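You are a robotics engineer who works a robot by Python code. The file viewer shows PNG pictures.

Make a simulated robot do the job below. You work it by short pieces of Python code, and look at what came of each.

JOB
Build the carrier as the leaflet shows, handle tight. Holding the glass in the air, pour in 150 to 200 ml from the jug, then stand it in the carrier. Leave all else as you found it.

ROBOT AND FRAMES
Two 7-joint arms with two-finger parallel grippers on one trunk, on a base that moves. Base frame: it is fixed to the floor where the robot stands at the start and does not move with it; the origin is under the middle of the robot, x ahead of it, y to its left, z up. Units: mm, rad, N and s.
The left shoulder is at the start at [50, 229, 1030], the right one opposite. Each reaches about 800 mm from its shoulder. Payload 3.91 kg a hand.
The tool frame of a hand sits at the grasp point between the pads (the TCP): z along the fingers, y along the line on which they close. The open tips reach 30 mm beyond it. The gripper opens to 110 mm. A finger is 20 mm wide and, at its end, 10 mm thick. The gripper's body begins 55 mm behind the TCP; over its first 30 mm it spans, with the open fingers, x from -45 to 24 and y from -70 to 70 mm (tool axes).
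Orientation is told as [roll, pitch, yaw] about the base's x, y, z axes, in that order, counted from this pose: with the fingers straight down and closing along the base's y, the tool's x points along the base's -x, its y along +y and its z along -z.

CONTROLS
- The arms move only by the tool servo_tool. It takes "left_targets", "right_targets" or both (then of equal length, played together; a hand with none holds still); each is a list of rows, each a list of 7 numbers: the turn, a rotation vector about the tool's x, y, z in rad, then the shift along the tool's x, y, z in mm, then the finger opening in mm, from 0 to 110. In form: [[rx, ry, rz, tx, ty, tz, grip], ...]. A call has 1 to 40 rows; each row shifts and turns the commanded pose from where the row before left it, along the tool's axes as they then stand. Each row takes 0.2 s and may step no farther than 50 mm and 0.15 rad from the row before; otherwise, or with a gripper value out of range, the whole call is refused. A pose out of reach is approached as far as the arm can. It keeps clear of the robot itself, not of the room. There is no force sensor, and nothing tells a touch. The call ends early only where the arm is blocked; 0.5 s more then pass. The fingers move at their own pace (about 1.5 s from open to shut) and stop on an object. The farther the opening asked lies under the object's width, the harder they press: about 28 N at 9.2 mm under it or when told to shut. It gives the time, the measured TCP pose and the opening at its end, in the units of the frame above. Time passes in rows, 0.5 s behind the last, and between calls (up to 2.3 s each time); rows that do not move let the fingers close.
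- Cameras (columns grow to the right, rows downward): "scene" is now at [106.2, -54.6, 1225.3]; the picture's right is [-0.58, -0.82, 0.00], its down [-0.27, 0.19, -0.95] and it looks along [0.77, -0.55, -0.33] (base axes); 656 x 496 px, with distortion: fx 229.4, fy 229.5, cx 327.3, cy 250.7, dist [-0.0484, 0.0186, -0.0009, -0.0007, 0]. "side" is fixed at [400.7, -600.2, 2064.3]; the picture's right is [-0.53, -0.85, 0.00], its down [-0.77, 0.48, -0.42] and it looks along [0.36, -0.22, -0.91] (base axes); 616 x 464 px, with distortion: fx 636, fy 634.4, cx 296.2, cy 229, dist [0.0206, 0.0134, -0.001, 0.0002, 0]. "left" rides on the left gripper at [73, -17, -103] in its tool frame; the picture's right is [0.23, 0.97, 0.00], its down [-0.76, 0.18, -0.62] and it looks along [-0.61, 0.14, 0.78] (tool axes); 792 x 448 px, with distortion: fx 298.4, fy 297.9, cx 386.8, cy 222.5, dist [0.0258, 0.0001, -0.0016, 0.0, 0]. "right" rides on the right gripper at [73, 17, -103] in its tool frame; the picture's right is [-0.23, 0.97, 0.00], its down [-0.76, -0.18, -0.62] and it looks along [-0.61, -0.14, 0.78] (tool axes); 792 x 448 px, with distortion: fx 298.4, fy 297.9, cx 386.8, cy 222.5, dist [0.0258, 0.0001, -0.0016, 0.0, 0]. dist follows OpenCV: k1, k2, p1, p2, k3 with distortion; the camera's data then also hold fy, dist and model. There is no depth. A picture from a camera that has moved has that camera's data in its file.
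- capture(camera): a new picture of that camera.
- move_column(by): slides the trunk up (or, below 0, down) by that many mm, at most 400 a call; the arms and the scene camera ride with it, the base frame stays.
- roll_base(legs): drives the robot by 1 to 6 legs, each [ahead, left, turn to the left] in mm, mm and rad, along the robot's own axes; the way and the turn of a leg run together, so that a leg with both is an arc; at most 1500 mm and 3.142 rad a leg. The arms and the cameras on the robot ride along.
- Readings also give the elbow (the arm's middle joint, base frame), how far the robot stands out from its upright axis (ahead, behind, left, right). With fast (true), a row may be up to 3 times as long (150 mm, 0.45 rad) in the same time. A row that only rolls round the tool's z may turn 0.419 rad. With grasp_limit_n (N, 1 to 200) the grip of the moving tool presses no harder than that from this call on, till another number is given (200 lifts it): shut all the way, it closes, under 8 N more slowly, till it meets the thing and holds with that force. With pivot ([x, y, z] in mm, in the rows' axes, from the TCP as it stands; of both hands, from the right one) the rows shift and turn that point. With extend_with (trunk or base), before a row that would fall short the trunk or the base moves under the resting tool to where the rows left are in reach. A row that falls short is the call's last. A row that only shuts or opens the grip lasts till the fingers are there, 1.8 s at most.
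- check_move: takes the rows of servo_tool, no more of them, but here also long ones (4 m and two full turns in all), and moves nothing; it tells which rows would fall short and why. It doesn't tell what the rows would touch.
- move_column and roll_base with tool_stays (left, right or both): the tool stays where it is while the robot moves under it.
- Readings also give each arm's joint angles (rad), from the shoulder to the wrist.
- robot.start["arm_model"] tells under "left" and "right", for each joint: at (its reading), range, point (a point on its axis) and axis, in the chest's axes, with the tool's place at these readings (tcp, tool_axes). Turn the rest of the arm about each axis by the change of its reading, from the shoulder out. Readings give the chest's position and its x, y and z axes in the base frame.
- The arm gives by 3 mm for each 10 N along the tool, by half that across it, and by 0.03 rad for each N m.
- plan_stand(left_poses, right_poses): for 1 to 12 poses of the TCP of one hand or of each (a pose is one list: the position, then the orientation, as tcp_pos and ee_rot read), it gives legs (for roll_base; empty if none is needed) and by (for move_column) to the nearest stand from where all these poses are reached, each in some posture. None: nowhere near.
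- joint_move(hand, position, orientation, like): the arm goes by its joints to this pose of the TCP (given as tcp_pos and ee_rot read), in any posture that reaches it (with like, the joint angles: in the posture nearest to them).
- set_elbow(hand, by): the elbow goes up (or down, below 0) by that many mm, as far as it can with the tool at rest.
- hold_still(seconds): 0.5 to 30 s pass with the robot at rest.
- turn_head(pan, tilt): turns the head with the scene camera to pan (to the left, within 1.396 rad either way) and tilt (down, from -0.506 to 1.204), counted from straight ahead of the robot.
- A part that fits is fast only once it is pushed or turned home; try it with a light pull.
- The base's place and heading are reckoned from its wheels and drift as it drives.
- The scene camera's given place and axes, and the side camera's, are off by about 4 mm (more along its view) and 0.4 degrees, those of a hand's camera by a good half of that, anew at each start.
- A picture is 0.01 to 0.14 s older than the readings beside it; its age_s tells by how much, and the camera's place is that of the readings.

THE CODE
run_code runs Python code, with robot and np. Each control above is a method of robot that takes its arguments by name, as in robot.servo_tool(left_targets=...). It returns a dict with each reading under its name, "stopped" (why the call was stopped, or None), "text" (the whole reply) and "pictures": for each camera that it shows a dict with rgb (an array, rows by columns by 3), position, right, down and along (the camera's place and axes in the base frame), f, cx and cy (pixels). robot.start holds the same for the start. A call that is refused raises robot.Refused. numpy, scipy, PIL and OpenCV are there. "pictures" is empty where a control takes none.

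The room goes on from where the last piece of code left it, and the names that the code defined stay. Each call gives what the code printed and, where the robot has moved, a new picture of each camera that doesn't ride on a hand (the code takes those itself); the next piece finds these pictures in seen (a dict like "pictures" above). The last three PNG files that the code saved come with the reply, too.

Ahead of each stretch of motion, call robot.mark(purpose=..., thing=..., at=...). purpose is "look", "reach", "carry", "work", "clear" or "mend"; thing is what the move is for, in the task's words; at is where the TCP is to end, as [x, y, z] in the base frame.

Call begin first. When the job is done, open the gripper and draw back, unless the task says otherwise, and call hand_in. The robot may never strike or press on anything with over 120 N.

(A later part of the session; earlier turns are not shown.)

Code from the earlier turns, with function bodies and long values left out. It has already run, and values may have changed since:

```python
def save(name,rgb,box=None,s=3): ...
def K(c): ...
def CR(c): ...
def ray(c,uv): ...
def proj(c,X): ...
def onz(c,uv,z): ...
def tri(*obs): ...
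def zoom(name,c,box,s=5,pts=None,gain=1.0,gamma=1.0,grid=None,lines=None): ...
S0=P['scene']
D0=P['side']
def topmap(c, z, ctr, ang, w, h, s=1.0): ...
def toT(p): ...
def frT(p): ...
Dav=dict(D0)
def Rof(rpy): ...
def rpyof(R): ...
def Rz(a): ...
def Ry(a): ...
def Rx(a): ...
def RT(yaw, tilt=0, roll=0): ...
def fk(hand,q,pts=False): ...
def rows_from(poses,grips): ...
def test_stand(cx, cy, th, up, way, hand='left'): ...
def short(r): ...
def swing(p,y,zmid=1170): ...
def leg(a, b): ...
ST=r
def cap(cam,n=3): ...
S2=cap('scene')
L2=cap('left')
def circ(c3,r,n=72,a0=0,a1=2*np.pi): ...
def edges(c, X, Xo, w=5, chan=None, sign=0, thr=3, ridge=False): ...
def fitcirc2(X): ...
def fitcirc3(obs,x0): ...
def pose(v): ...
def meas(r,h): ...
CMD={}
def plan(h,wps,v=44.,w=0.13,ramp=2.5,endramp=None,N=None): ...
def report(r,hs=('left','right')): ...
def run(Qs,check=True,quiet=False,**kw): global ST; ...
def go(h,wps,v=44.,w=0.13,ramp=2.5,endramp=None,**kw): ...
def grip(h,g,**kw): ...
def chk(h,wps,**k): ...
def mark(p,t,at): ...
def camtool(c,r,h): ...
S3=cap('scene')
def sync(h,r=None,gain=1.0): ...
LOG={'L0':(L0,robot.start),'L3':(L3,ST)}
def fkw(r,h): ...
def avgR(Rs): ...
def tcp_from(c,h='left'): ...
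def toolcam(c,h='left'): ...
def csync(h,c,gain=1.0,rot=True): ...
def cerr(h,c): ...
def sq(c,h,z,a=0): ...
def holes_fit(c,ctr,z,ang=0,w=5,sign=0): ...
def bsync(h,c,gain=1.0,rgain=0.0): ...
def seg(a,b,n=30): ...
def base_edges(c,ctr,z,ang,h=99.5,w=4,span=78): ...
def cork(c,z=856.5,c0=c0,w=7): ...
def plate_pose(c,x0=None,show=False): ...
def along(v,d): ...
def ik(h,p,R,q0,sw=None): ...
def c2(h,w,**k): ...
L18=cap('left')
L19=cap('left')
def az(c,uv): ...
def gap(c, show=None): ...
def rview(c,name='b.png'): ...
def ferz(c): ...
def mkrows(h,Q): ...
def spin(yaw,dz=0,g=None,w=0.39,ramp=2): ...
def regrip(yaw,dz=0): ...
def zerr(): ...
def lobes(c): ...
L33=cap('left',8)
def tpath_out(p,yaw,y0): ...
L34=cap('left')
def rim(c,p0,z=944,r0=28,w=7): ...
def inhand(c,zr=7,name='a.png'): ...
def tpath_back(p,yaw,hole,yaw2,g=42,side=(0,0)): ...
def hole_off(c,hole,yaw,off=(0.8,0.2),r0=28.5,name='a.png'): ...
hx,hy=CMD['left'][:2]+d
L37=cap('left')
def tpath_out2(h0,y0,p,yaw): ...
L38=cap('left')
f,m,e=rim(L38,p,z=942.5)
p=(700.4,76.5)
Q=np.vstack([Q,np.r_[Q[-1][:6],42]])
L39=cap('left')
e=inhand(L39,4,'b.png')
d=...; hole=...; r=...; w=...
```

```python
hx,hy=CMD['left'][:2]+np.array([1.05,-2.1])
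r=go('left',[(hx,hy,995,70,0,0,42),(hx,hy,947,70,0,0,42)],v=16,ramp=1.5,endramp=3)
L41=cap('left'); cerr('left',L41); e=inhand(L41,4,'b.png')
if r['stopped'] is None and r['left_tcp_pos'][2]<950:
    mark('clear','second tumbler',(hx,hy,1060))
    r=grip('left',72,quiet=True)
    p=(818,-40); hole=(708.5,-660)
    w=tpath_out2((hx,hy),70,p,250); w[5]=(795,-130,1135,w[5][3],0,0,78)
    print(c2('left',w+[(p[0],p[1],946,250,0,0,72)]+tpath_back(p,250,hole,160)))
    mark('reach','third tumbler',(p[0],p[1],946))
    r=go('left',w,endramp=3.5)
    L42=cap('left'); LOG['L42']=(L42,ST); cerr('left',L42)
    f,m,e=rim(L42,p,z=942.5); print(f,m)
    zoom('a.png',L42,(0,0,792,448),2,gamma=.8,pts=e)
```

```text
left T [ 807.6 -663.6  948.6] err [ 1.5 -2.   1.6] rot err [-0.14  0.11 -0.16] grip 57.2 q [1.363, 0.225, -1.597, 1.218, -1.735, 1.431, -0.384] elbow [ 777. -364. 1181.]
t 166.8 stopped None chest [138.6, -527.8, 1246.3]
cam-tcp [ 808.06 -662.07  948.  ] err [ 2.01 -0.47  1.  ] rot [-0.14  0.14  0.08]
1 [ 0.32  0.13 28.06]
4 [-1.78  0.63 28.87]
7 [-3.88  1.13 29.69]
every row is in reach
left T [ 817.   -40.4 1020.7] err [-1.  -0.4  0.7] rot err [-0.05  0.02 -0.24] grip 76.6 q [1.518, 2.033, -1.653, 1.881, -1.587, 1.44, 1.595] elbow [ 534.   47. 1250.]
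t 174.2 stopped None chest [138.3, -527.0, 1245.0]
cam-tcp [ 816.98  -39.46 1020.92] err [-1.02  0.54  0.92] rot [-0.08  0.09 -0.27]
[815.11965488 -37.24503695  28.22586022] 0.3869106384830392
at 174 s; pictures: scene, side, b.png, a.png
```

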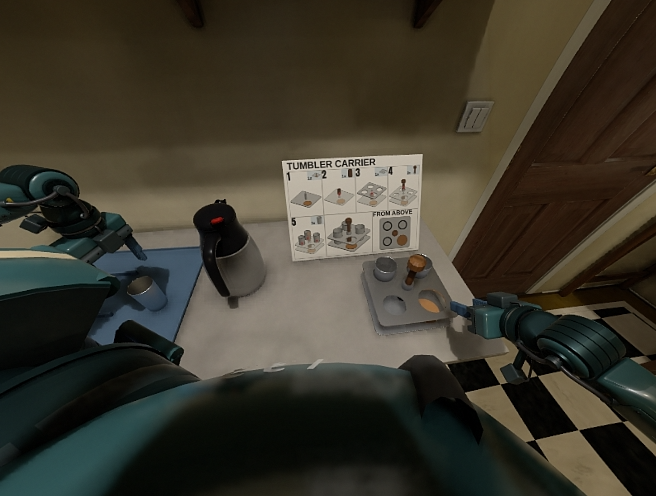

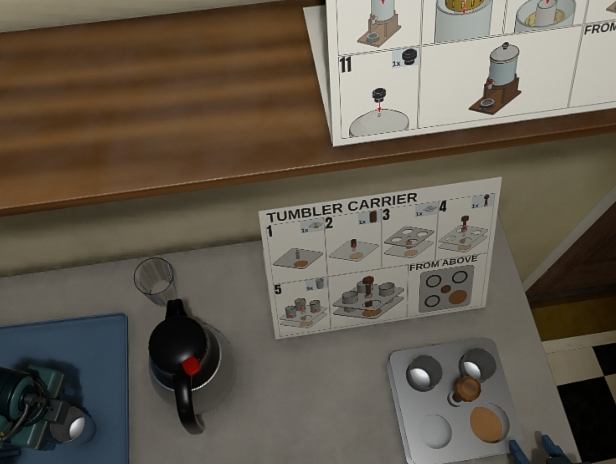

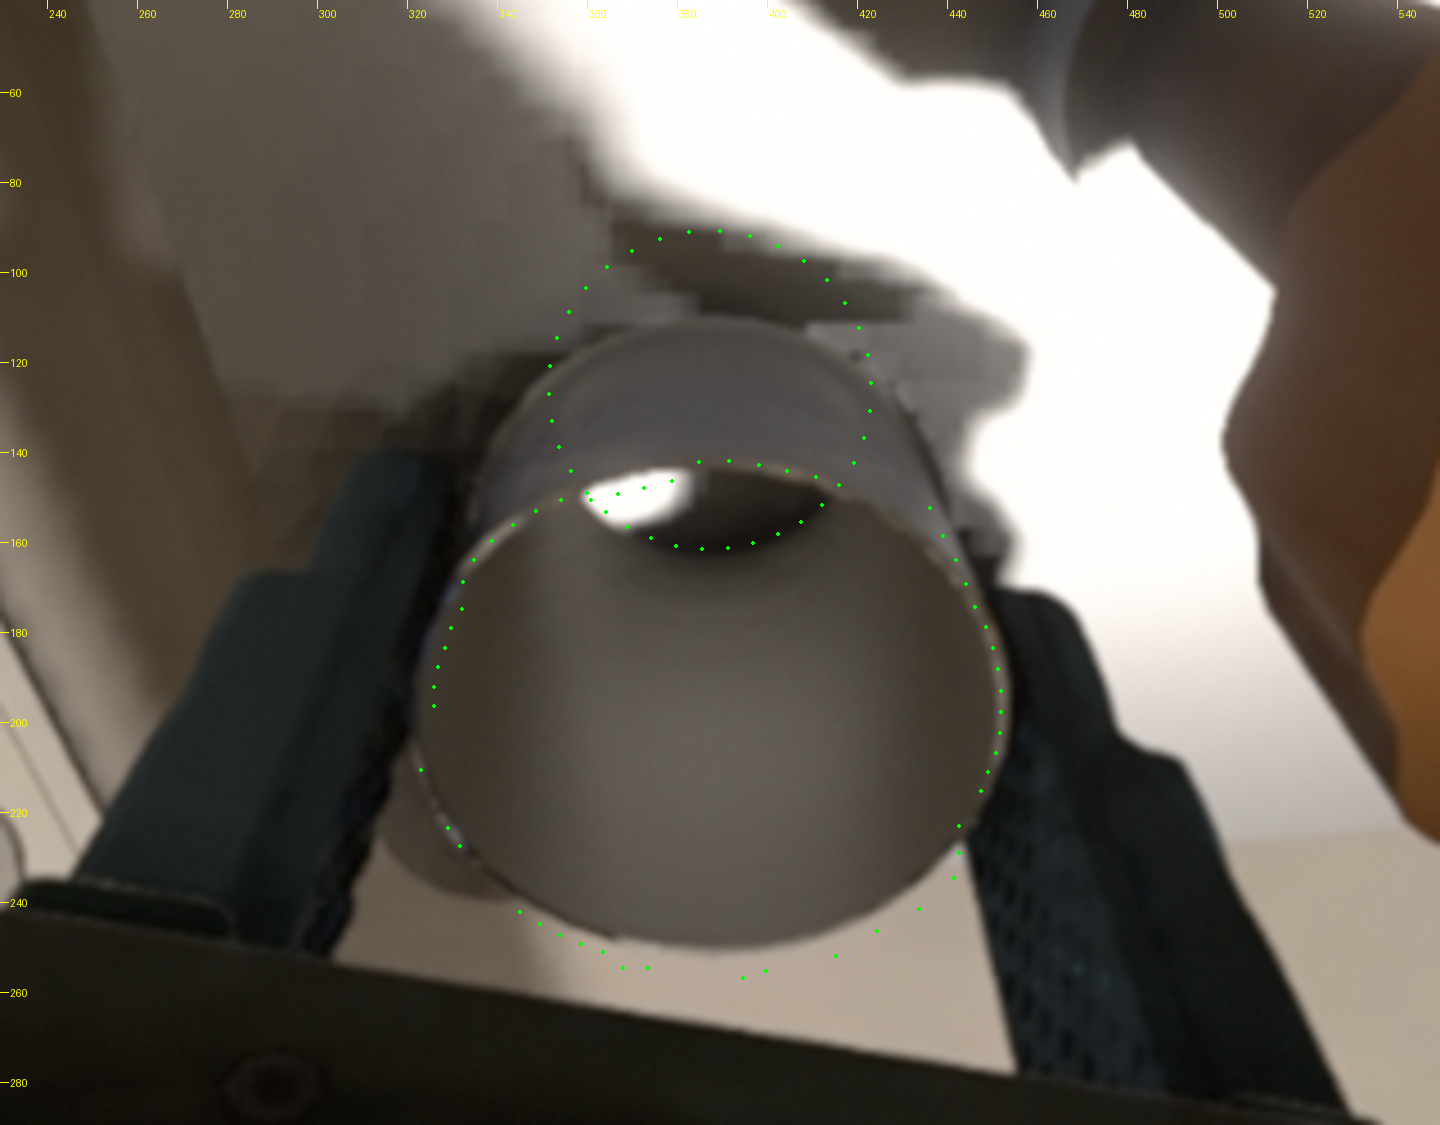

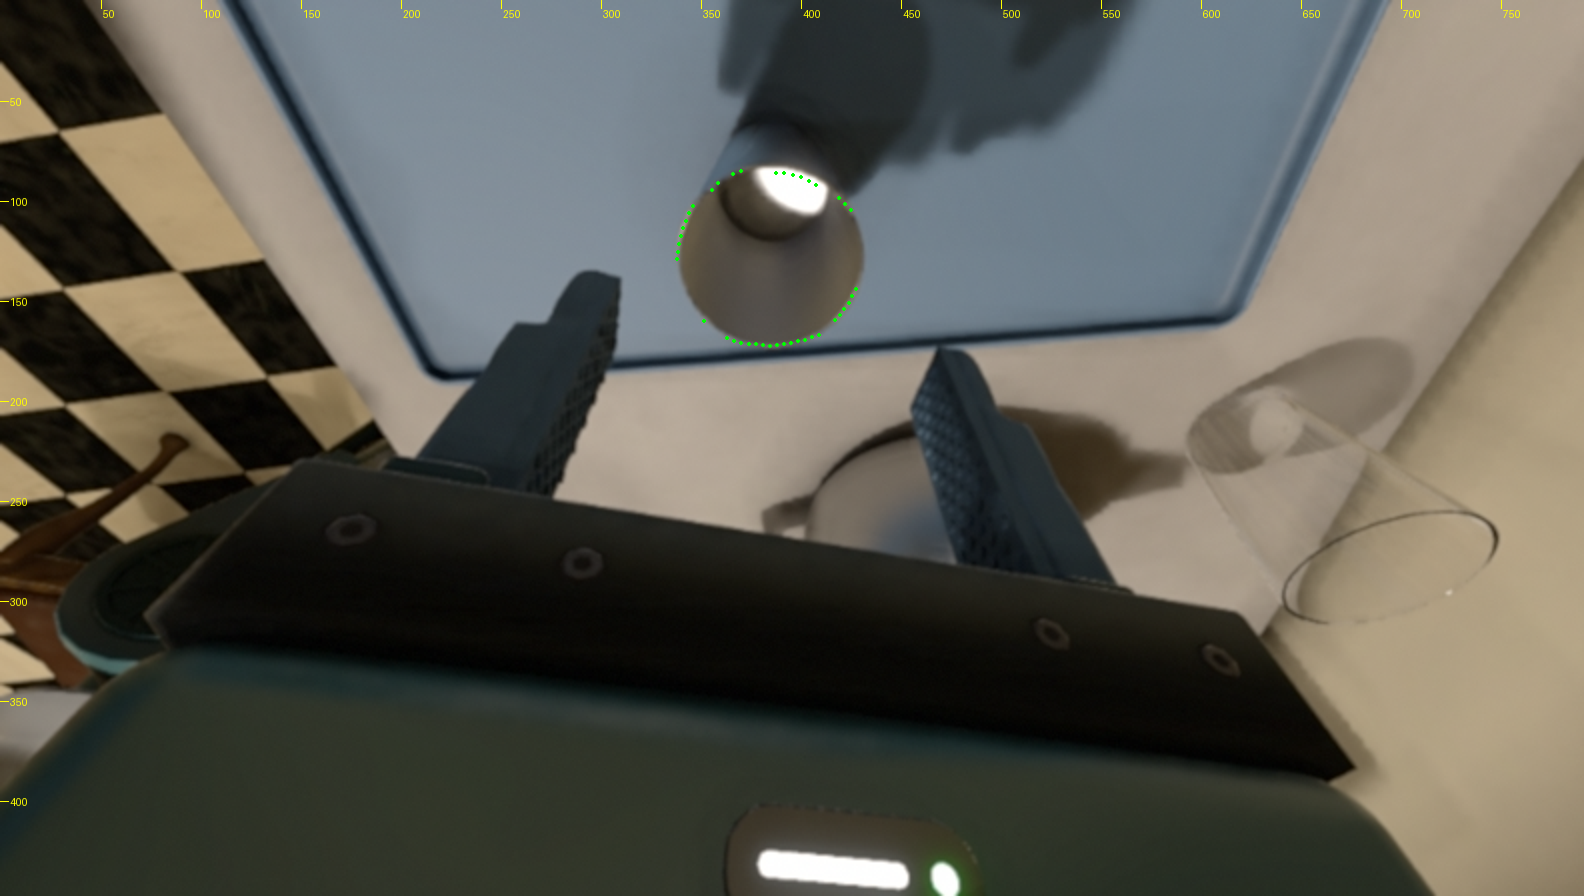

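```python
p=(816.2,-38.1)
Q=plan('left',[(p[0],p[1],985,250,0,0,75),(p[0],p[1],946,250,0,0,72)],v=28,endramp=3)
Q=np.vstack([Q,np.r_[Q[-1][:6],42]])
r=run({'left':Q})
L43=cap('left'); LOG['L43']=(L43,ST); cerr('left',L43); e=inhand(L43,4,'b.png')
if abs(r['left_grip_width']-56.5)<2:
    hole=(708,-660)
    w=tpath_back(p,250,hole,160,side=(0,15)); w[4]=(748,)+w[4][1:]
    mark('carry','third tumbler into the carrier',(hole[0],hole[1],947))
    r=go('left',w,endramp=3.5)
    L44=cap('left'); LOG['L44']=(L44,ST); cerr('left',L44)
    d=hole_off(L44,(709.5,-660),160,off=(0.0,0.2)); print(d)
```

```text
left T [816.  -38.9 947.5] err [-0.2 -0.8  1.5] rot err [0.02 0.23 0.11] grip 56.9 q [1.461, 1.974, -1.85, 1.827, -1.627, 1.196, 1.611] elbow [ 550.   48. 1249.]
t 176.4 stopped None chest [138.7, -526.4, 1242.5]
cam-tcp [816.33 -37.05 946.4 ] err [0.13 1.05 0.4 ] rot [0.01 0.08 0.15]
1 [ 3.58  0.17 27.35]
4 [ 1.57  0.67 28.14]
7 [-0.43  1.16 28.94]
left T [ 708.9 -659.8 1013.1] err [0.9 0.2 1.1] rot err [ 0.09  0.09 -0.03] grip 56.9 q [1.463, 0.22, -1.583, 1.571, -1.676, 1.536, 1.534] elbow [ 780. -369. 1216.]
t 181.6 stopped None chest [138.5, -525.2, 1247.2]
cam-tcp [ 708.59 -659.6  1011.93] err [ 0.59  0.4  -0.07] rot [0.03 0.09 0.18]
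hole [ 711.08 -658.92] 0.14 38 axis [ 708.42 -659.75  951.93]
[2.66160275 0.82855666]
at 182 s; pictures: scene, side, b.png, a.png
```

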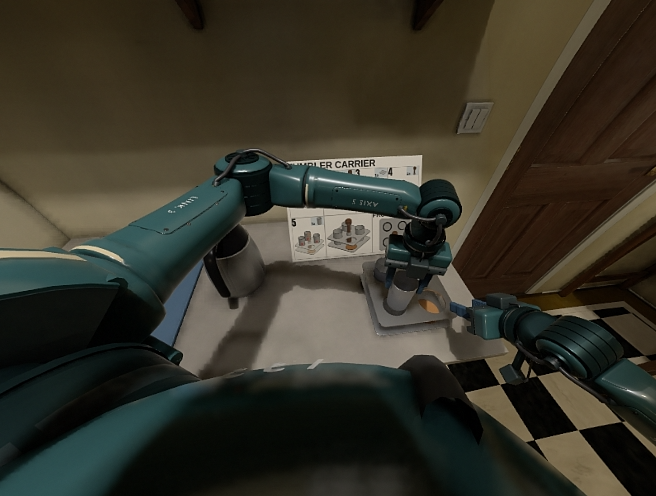

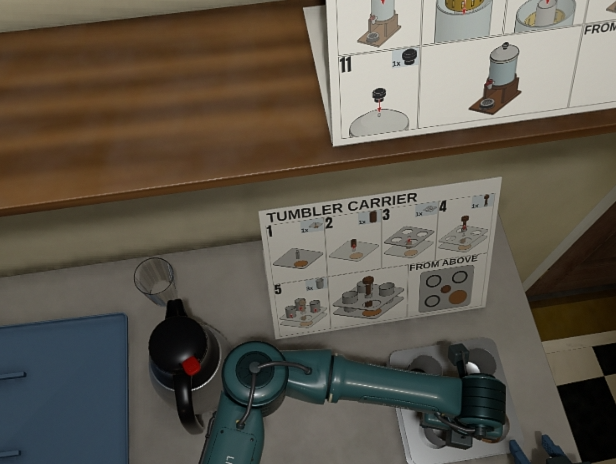

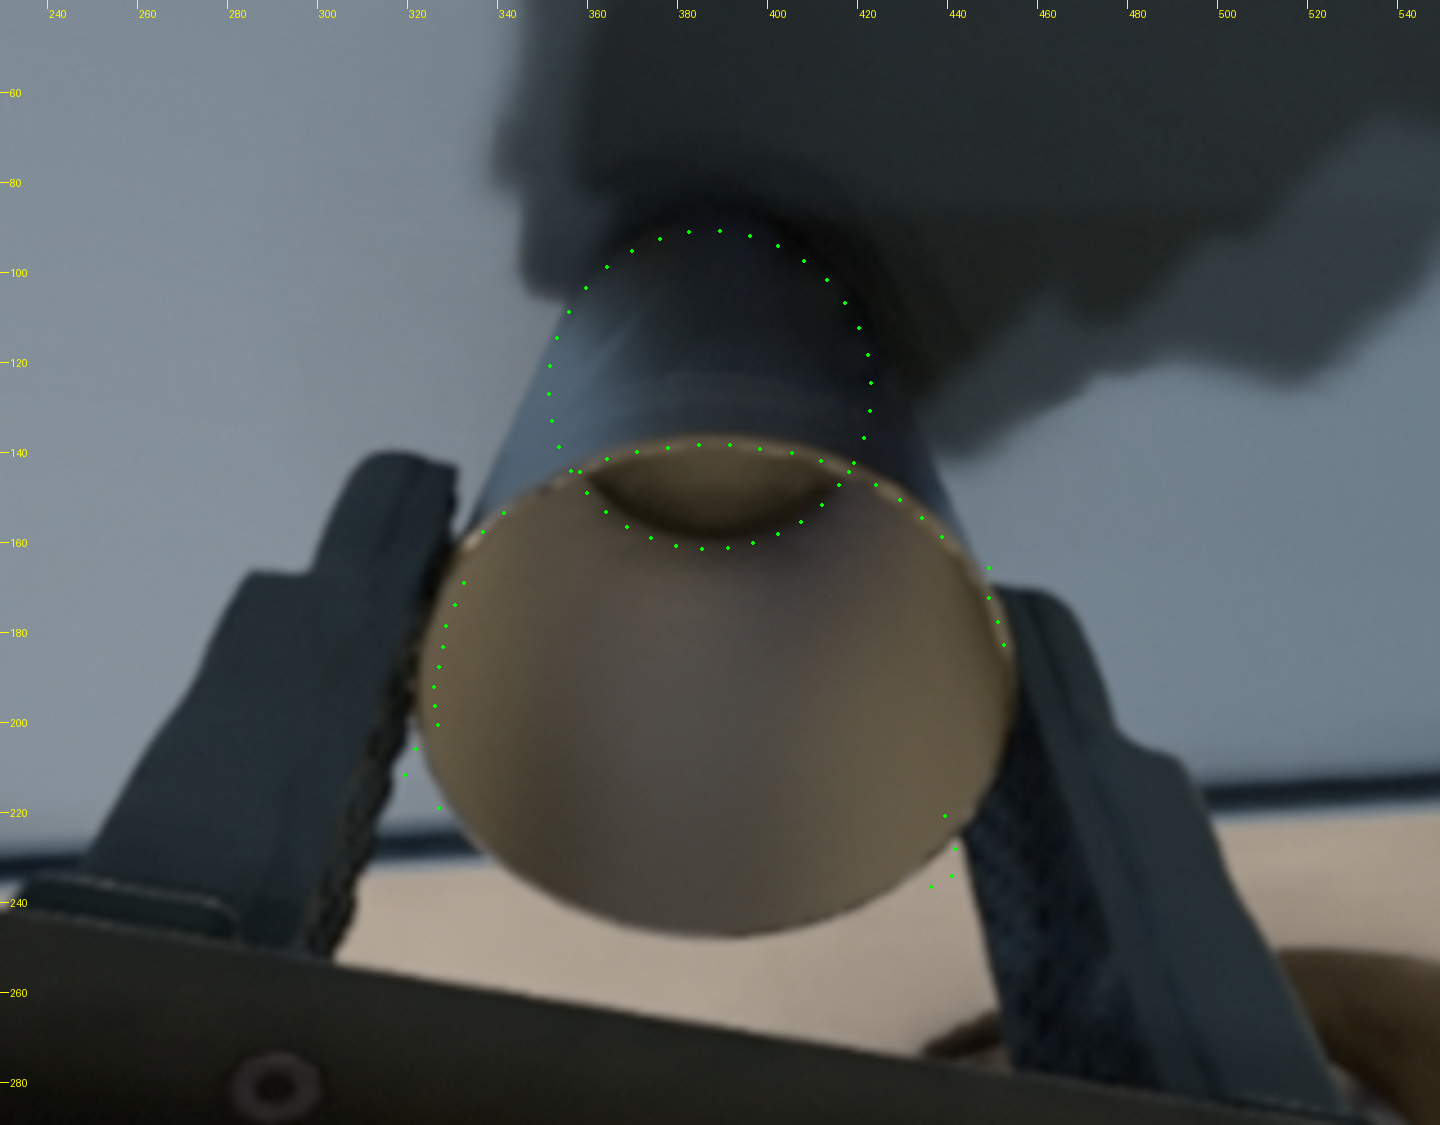

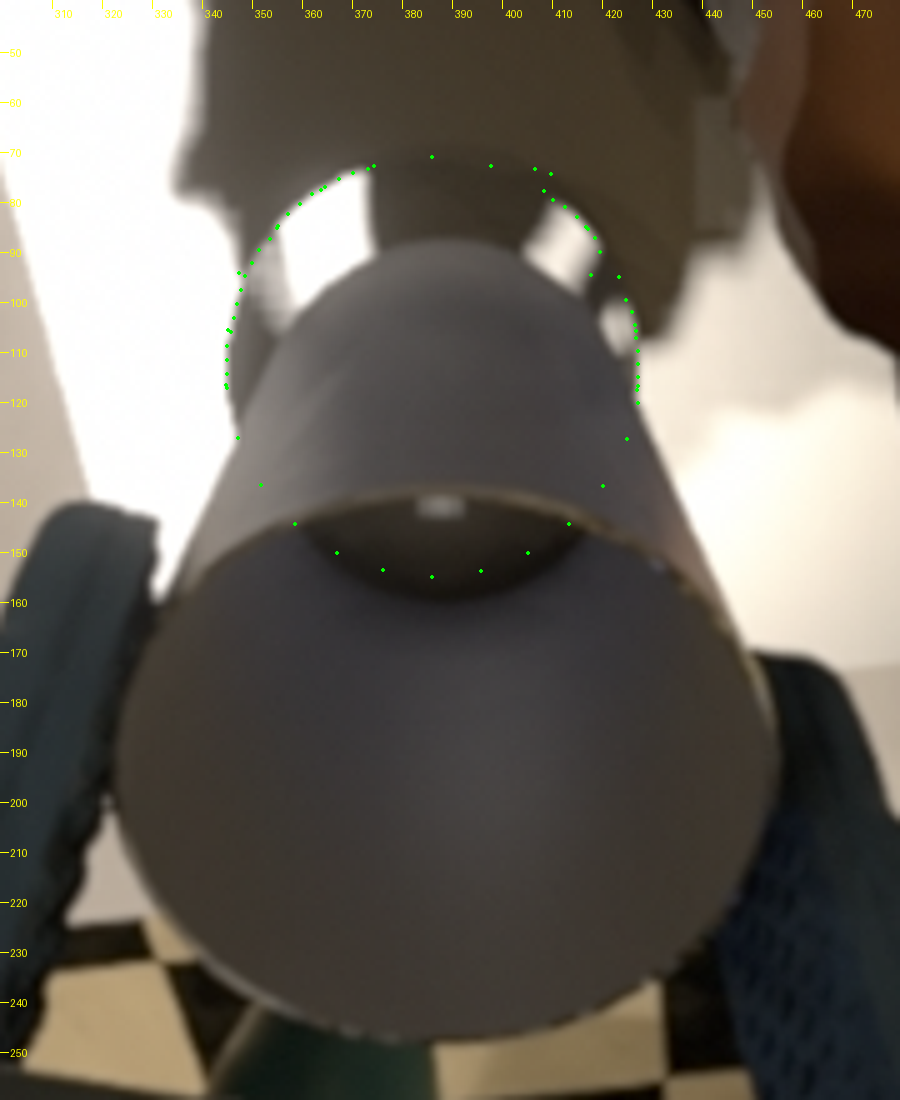

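```python
hx,hy=CMD['left'][:2]+np.array([1.25,1.3])
r=go('left',[(hx,hy,995,160,0,0,42),(hx,hy,946.8,160,0,0,42)],v=16,ramp=1.5,endramp=3)
if r['stopped'] is None and r['left_tcp_pos'][2]<950:
    mark('clear','third tumbler',(hx,hy,1060))
    r=grip('left',72,quiet=True)
L45=cap('left'); LOG['L45']=(L45,ST)
zoom('a.png',L42,(580,160,770,325),7,gamma=1.2)
zoom('b.png',L2,(660,115,792,205),10,gamma=1.2)
zoom('c.png',L43,(560,150,792,448),4,gamma=1.0)
```

```text
left T [ 710.3 -659.6  948.8] err [ 1.1 -0.9  2. ] rot err [ 0.16 -0.06  0.08] grip 56.9 q [1.361, 0.209, -1.655, 1.517, -1.77, 1.436, 1.513] elbow [ 774. -369. 1182.]
t 183.1 stopped None chest [138.4, -524.9, 1247.3]
at 184 s; pictures: scene, side, a.png, b.png, c.png
```

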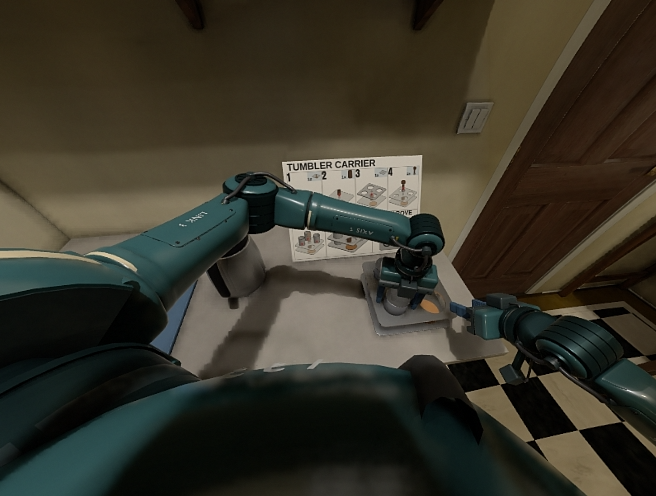

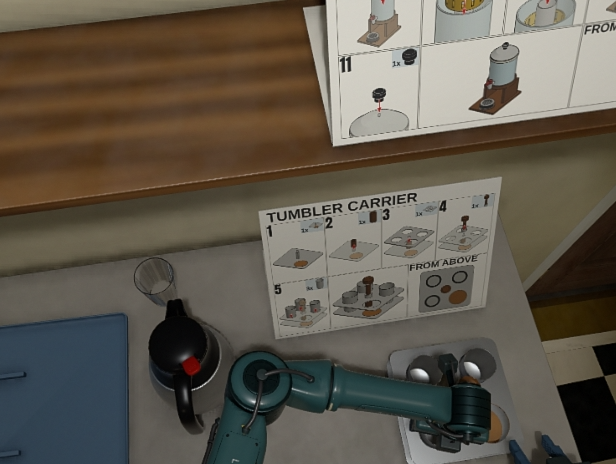

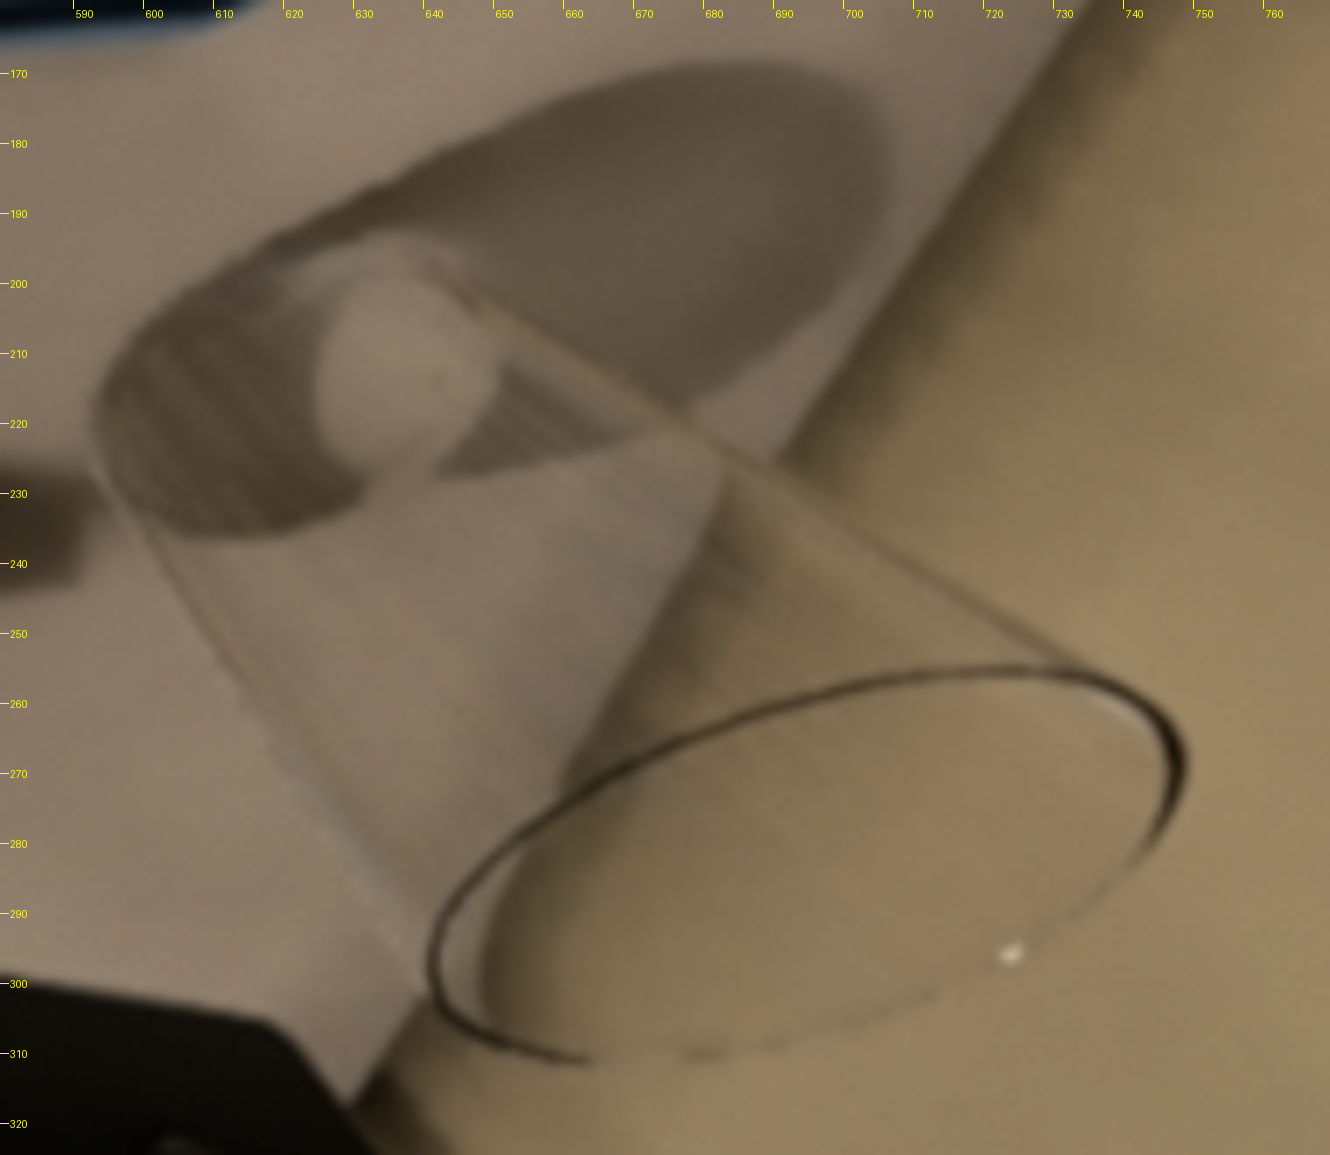

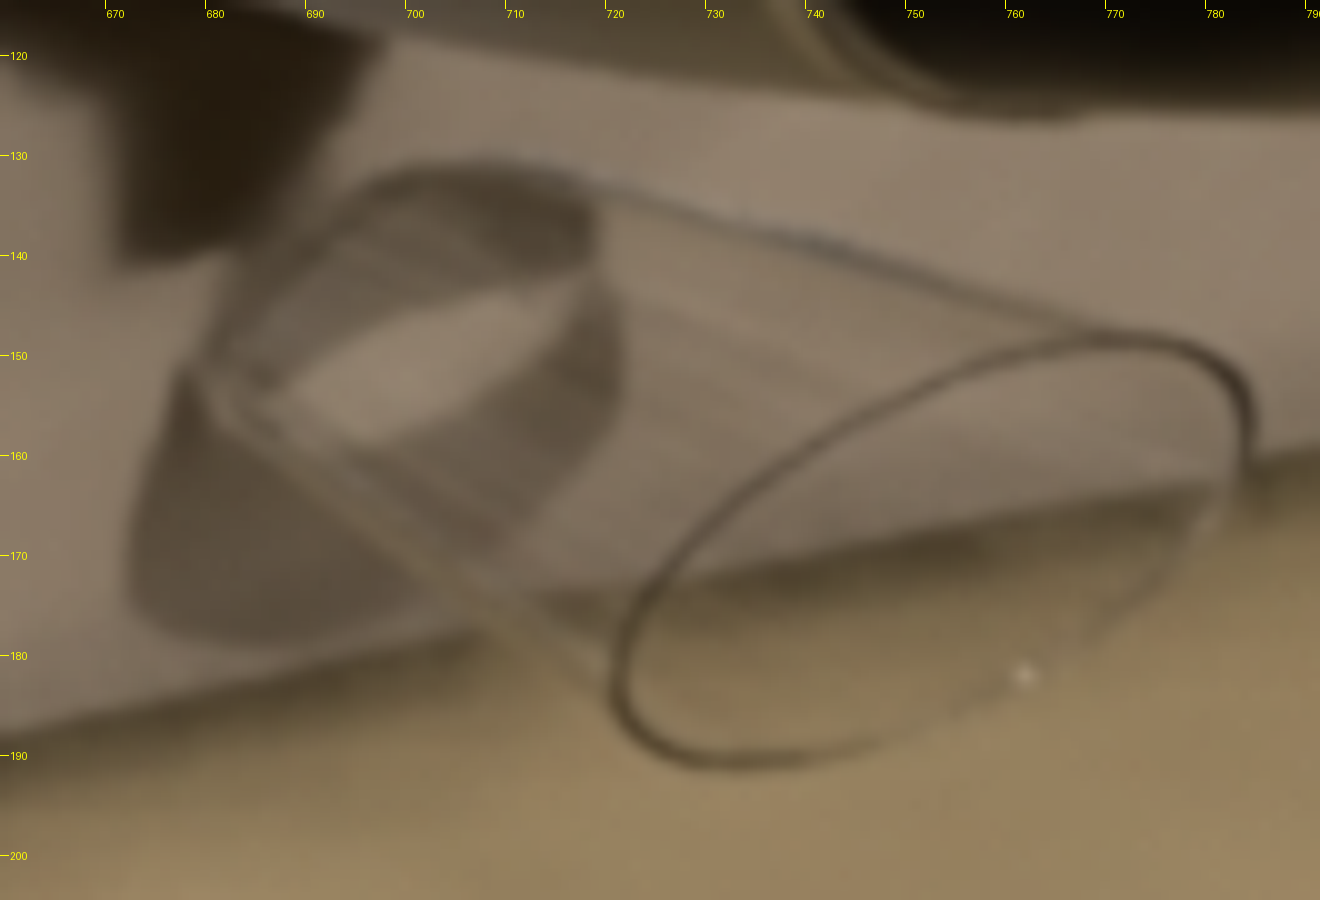

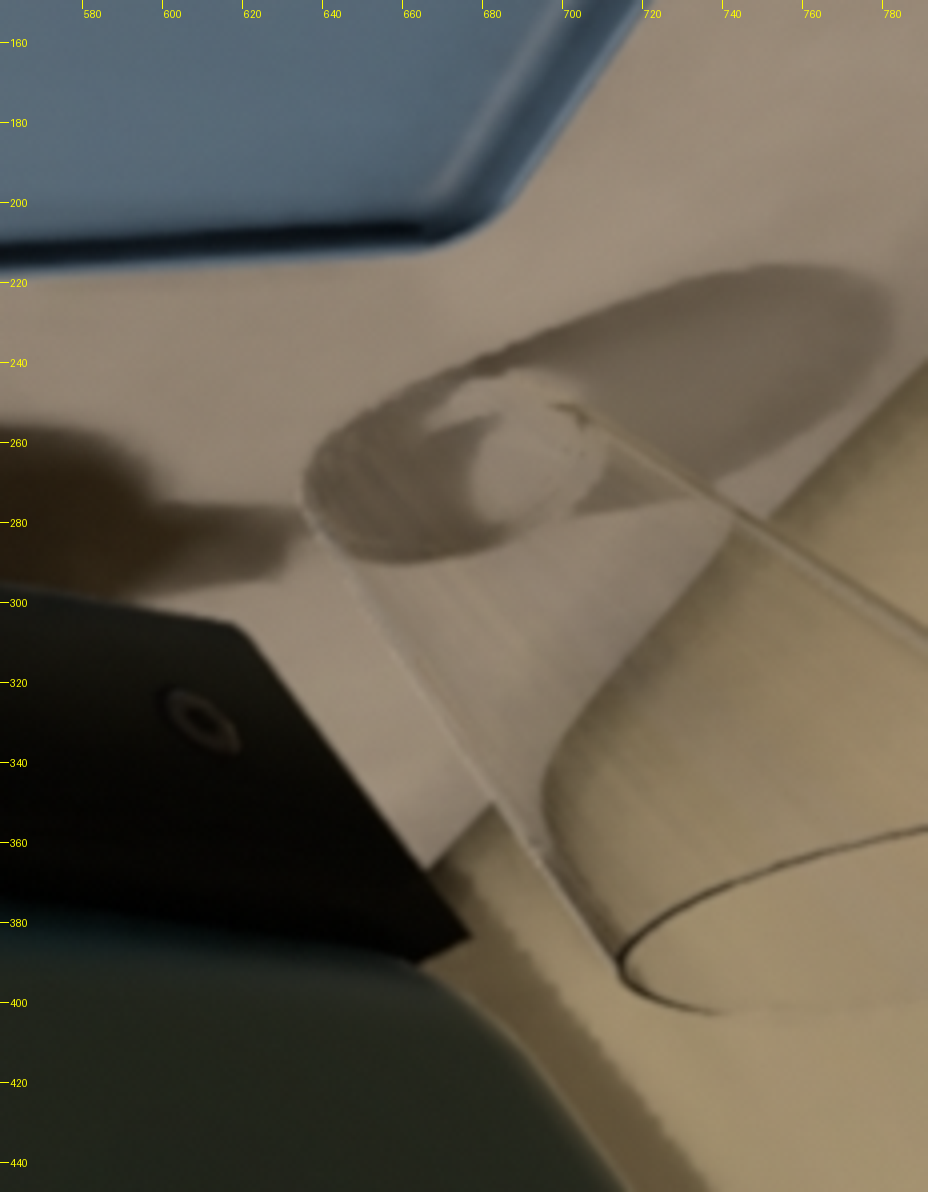

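```python
g0=tri((L42,(694,283)),(L2,(753,170)))[0]; print(toT(g0))
ob=[(c,edges(c,circ(g0,35),circ(g0,37),w=6,sign=-1,ridge=True,thr=2.5)) for c in (L42,L2,L43)]
f,m=fitcirc3(ob,np.r_[g0,35]); print('rim',toT(f).round(2),m); GL=toT(f)
for c,e in ob+[(Dav,edges(Dav,circ(f[:3],35),circ(f[:3],37),w=5,sign=-1,ridge=True,thr=2.5))]: print(toT(fitcirc2(onz(c,e,f[2]))[0]).round(2))
def silh(c,uv,ax):
    # distance of a silhouette ray from a vertical axis, and the height there
    d=toT(ray(c,np.array(uv,float))); o=toT(c['position']); h=d[:,:2]; t=((np.array(ax)-o[:2])@h.T)/(h**2).sum(1); X=o+d*t[:,None]
    s=np.cross(h/np.linalg.norm(h,axis=1)[:,None],X[:,:2]-ax); return np.c_[s,X[:,2]].round(1)
print(silh(L42,[(645,197.5),(680,220),(710,239),(733,254),(592.5,225),(603,243),(614,259),(630,283),(640,302)],GL[:2]))
print(silh(L43,[(705,250),(745,277),(790,307),(636,279),(660,315),(690,357),(713,391)],GL[:2]))
print(silh(L2,[(714,131.3),(740,138.3),(765,146),(679,155),(700,171),(720,187)],GL[:2]))
zoom('a.png',L42,(580,160,770,325),7,gamma=1.2,pts=np.vstack([proj(L42,circ(f[:3],f[3])),proj(L42,circ(np.r_[f[:2],852.5],28))]))
S5=cap('scene',6)
zoom('b.png',L33,(260,20,470,260),5,gamma=.6)
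```

```text
[1057.83919913 -198.11885014  951.7       ]
rim [1057.53 -200.81  952.98   36.1 ] 0.4930539256007833
[1057.48 -200.82   36.29]
[1056.6  -201.6    35.94]
[1057.25 -200.37   34.82]
[1059.87 -194.91   36.05]
[[ 27.9 853.1]
 [ 31.5 896.1]
 [ 34.1 925.6]
 [ 35.5 945.1]
 [-26.2 847.3]
 [-29.8 875.9]
 [-31.6 899.3]
 [-34.3 929.9]
 [-37.9 950.3]]
[[ 29.4 855.3]
 [ 32.1 887.8]
 [ 34.5 916.6]
 [-25.  851.7]
 [-29.1 890.1]
 [-32.1 926.4]
 [-34.8 950.3]]
[[ 26.3 855.1]
 [ 31.2 897.6]
 [ 34.2 934.2]
 [-26.9 844.6]
 [-31.9 898.6]
 [-37.1 944.4]]
at 184 s; pictures: a.png, b.png
```

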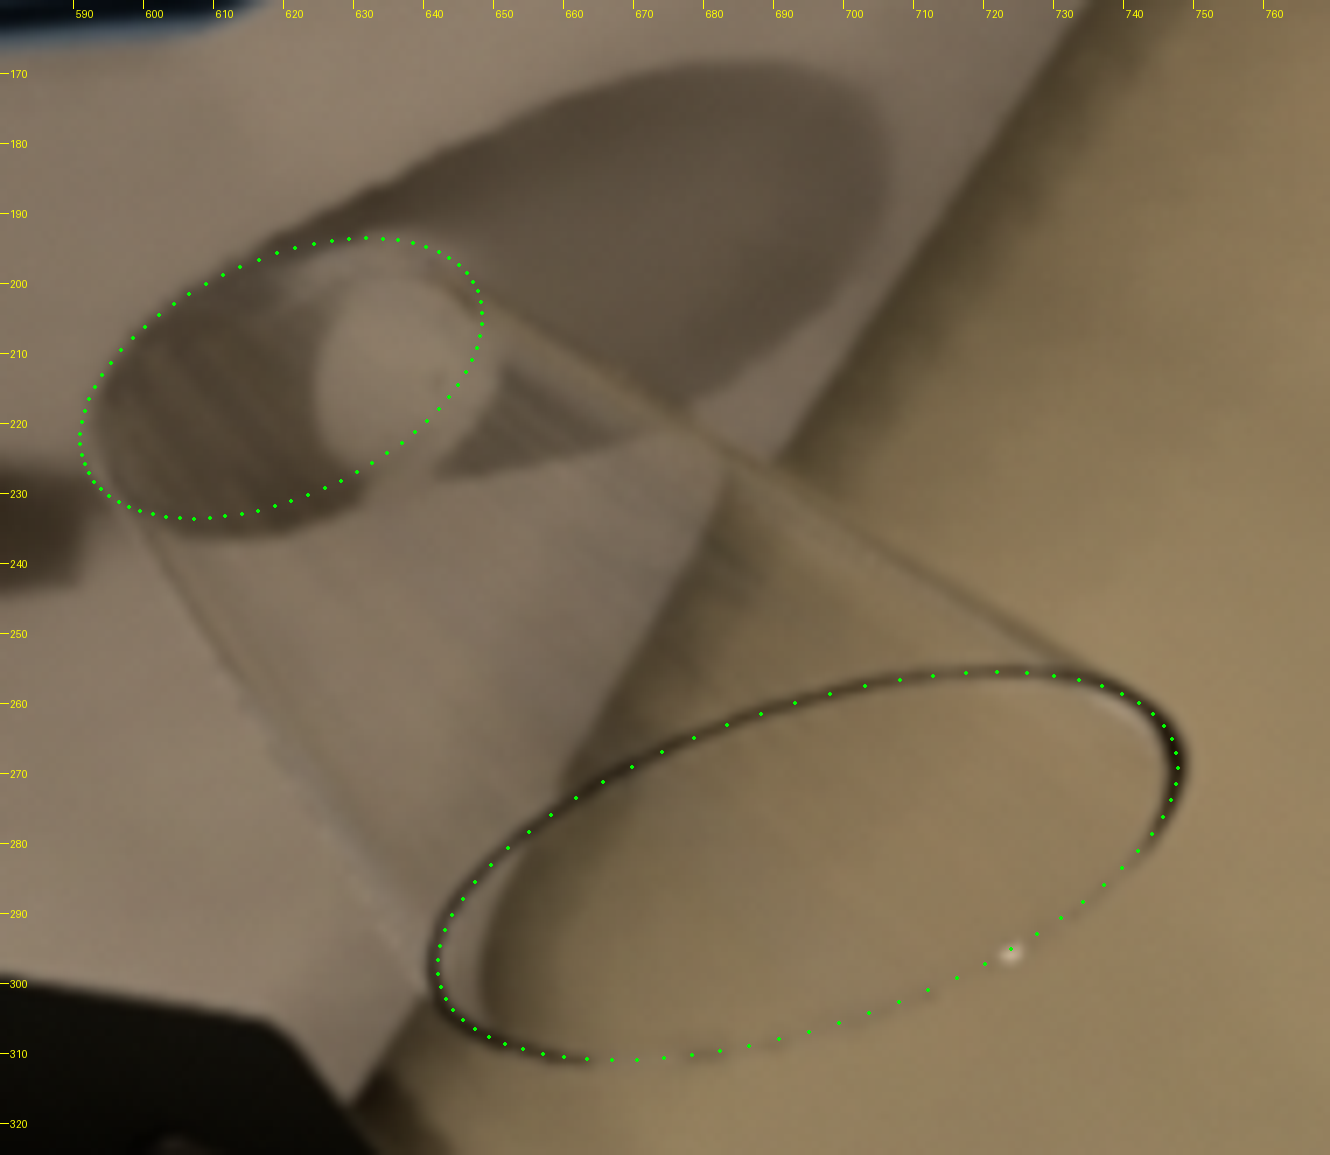

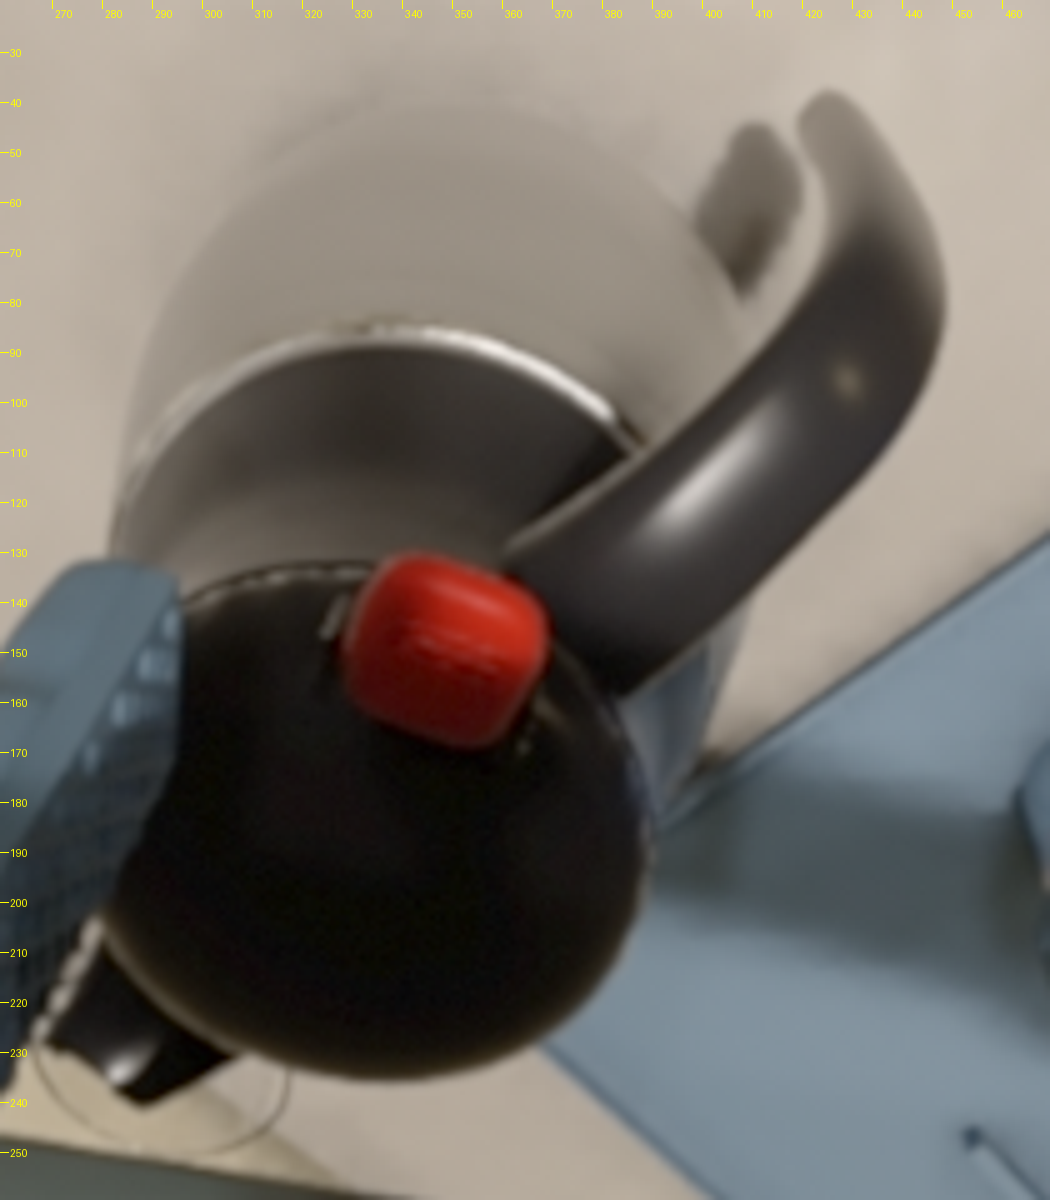

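```python
Sx=cap('scene',4)
zoom('a.png',S3,(185,190,275,310),11,gamma=.55)
lid33=np.array([(296,140.5),(305,135.5),(320,132.3),(333,132.3),(372,150),(382,163),(389,185),(387.5,203),(378,220),(362,231),(340,235.5),(320,233.5),(305,229),(290,220),(280,208)])
ring33=np.array([(287,110),(300,96),(320,87),(340,85.5),(360,90),(380,101)])
for z in (1078,1082,1086): print('lid',z,toT(fitcirc2(onz(L33,lid33,z))[0]).round(1))
for z in (1005,1010,1015,1020): print('ring',z,toT(fitcirc2(onz(L33,ring33,z))[0]).round(1))
print('tab',tri((L33,(349,149)),(S2,(217,221)))[1],toT(tri((L33,(349,149)),(S2,(217,221)))[0]))
print('spout corners',toT(tri((L33,(268,228.5)),(S2,(225.3,200)))[0]),toT(tri((L33,(288,240.7)),(S2,(215.5,201)))[0]))
print('spout corners D',toT(tri((L33,(268,228.5)),(D0,(180.5,298.7)))[0]),toT(tri((L33,(288,240.7)),(D0,(168,300)))[0]))
print('handle end',toT(tri((L33,(425,40)),(L18,(682,131)))[0]))
```

```text
lid 1078 [ 885.6 -253.3   48.4]
lid 1082 [ 883.2 -254.7   47.5]
lid 1086 [ 880.8 -256.    46.5]
ring 1005 [ 885.6 -251.7   62.1]
ring 1010 [ 883.4 -252.9   61. ]
ring 1015 [ 881.2 -254.1   59.9]
ring 1020 [ 879.  -255.4   58.8]
tab [array([-1.2, -0.7]), array([-0.4,  0.1])] [ 835.46719671 -277.3469546  1109.5       ]
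spout corners [ 950.29350216 -266.52800934 1085.8       ] [ 945.89252716 -246.11033515 1088.5       ]
spout corners D [ 965.1434767  -259.29141787 1069.3       ] [ 967.1894898  -237.41554462 1065.9       ]
handle end [ 768.53824368 -258.27537243  917.        ]
at 184 s; pictures: a.png
```

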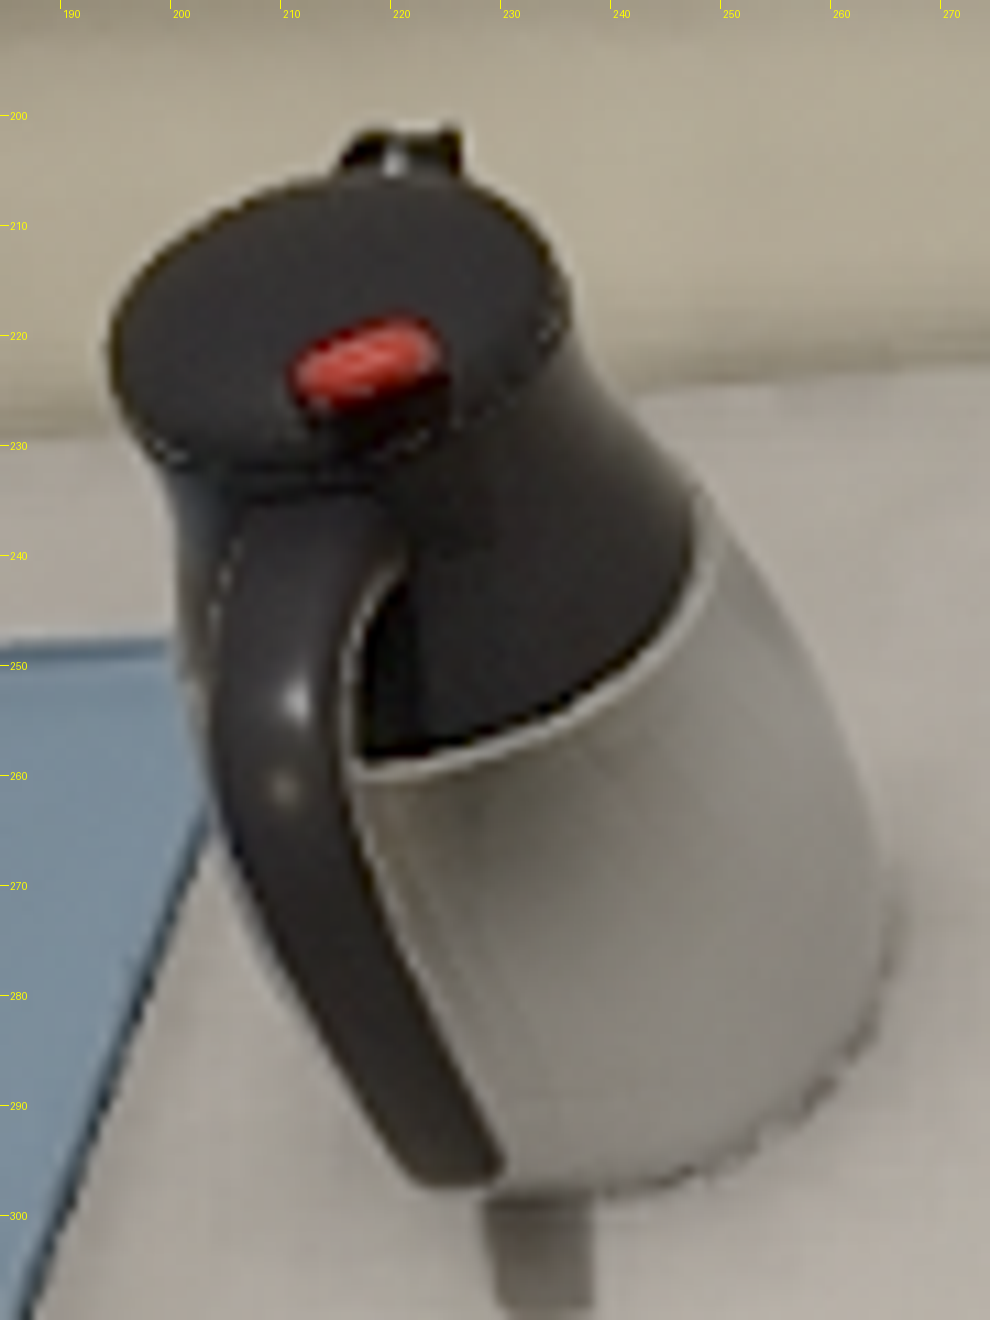

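```python
def sil_rows(c,vs,u0,u1,um):
    g=np.asarray(c['rgb'],float); out=[]
    for v in vs:
        row=g[v]; d=np.linalg.norm(np.gradient(row,axis=0),axis=1); o=[]
        for a,b in ((u0,um-8),(um+9,u1)):
            k=a+np.argmax(d[a:b]); o.append(k+.5*(d[k-1]-d[k+1])/(d[k-1]-2*d[k]+d[k+1]))
        out.append(o)
    return out
vs=list(range(212,237,2)); E=sil_rows(S0,vs,328,368,349)
for v,(a,b) in zip(vs,E):
    s=silh(S0,[(a,v),(b,v)],(883,-251)); print(v,round(a,1),round(b,1),'r',round((s[0,0]-s[1,0])/2,1),'off',round(s[:,0].mean(),1),'z',s[:,1].mean().round())
Lp=[(331.5,238),(329,248),(327.6,258),(327.6,266),(329.5,274)];Rp=[(365.5,238),(367.8,248),(368.6,258),(367.8,266),(366,274)]
a=silh(S0,Lp,(883,-251));b=silh(S0,Rp,(883,-251)); print(np.c_[(a[:,0]-b[:,0])/2,(a[:,1]+b[:,1])/2])
# jug seen in the leaflet-side hand pictures
zoom('a.png',L2,(620,0,792,140),8,gamma=.7)
zoom('b.png',L18,(600,0,792,230),6,gamma=.6)
zoom('c.png',L19,(560,0,792,330),4,gamma=.6)
```

```text
212 338.0 361.3 r 40.4 off -1.2 z 1094.0
214 336.8 362.1 r 44.0 off -0.8 z 1087.0
216 336.6 362.2 r 44.6 off -0.8 z 1080.0
218 336.9 361.9 r 43.7 off -1.1 z 1073.0
220 336.9 361.6 r 43.2 off -0.8 z 1066.0
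222 336.8 361.5 r 43.3 off -0.6 z 1058.0
224 336.3 361.8 r 44.8 off -0.4 z 1051.0
226 336.0 362.1 r 46.1 off -0.7 z 1044.0
228 335.1 362.6 r 48.8 off -0.0 z 1037.0
230 334.5 363.2 r 50.9 off -0.2 z 1030.0
232 333.7 363.4 r 52.8 off 0.6 z 1022.0
234 332.9 363.0 r 53.8 off 2.5 z 1015.0
236 333.3 364.1 r 55.1 off -0.3 z 1008.0
[[  61.   1000.6 ]
 [  70.6   963.35]
 [  75.7   924.8 ]
 [  75.15  892.8 ]
 [  69.15  859.55]]
at 184 s; pictures: a.png, b.png, c.png
```

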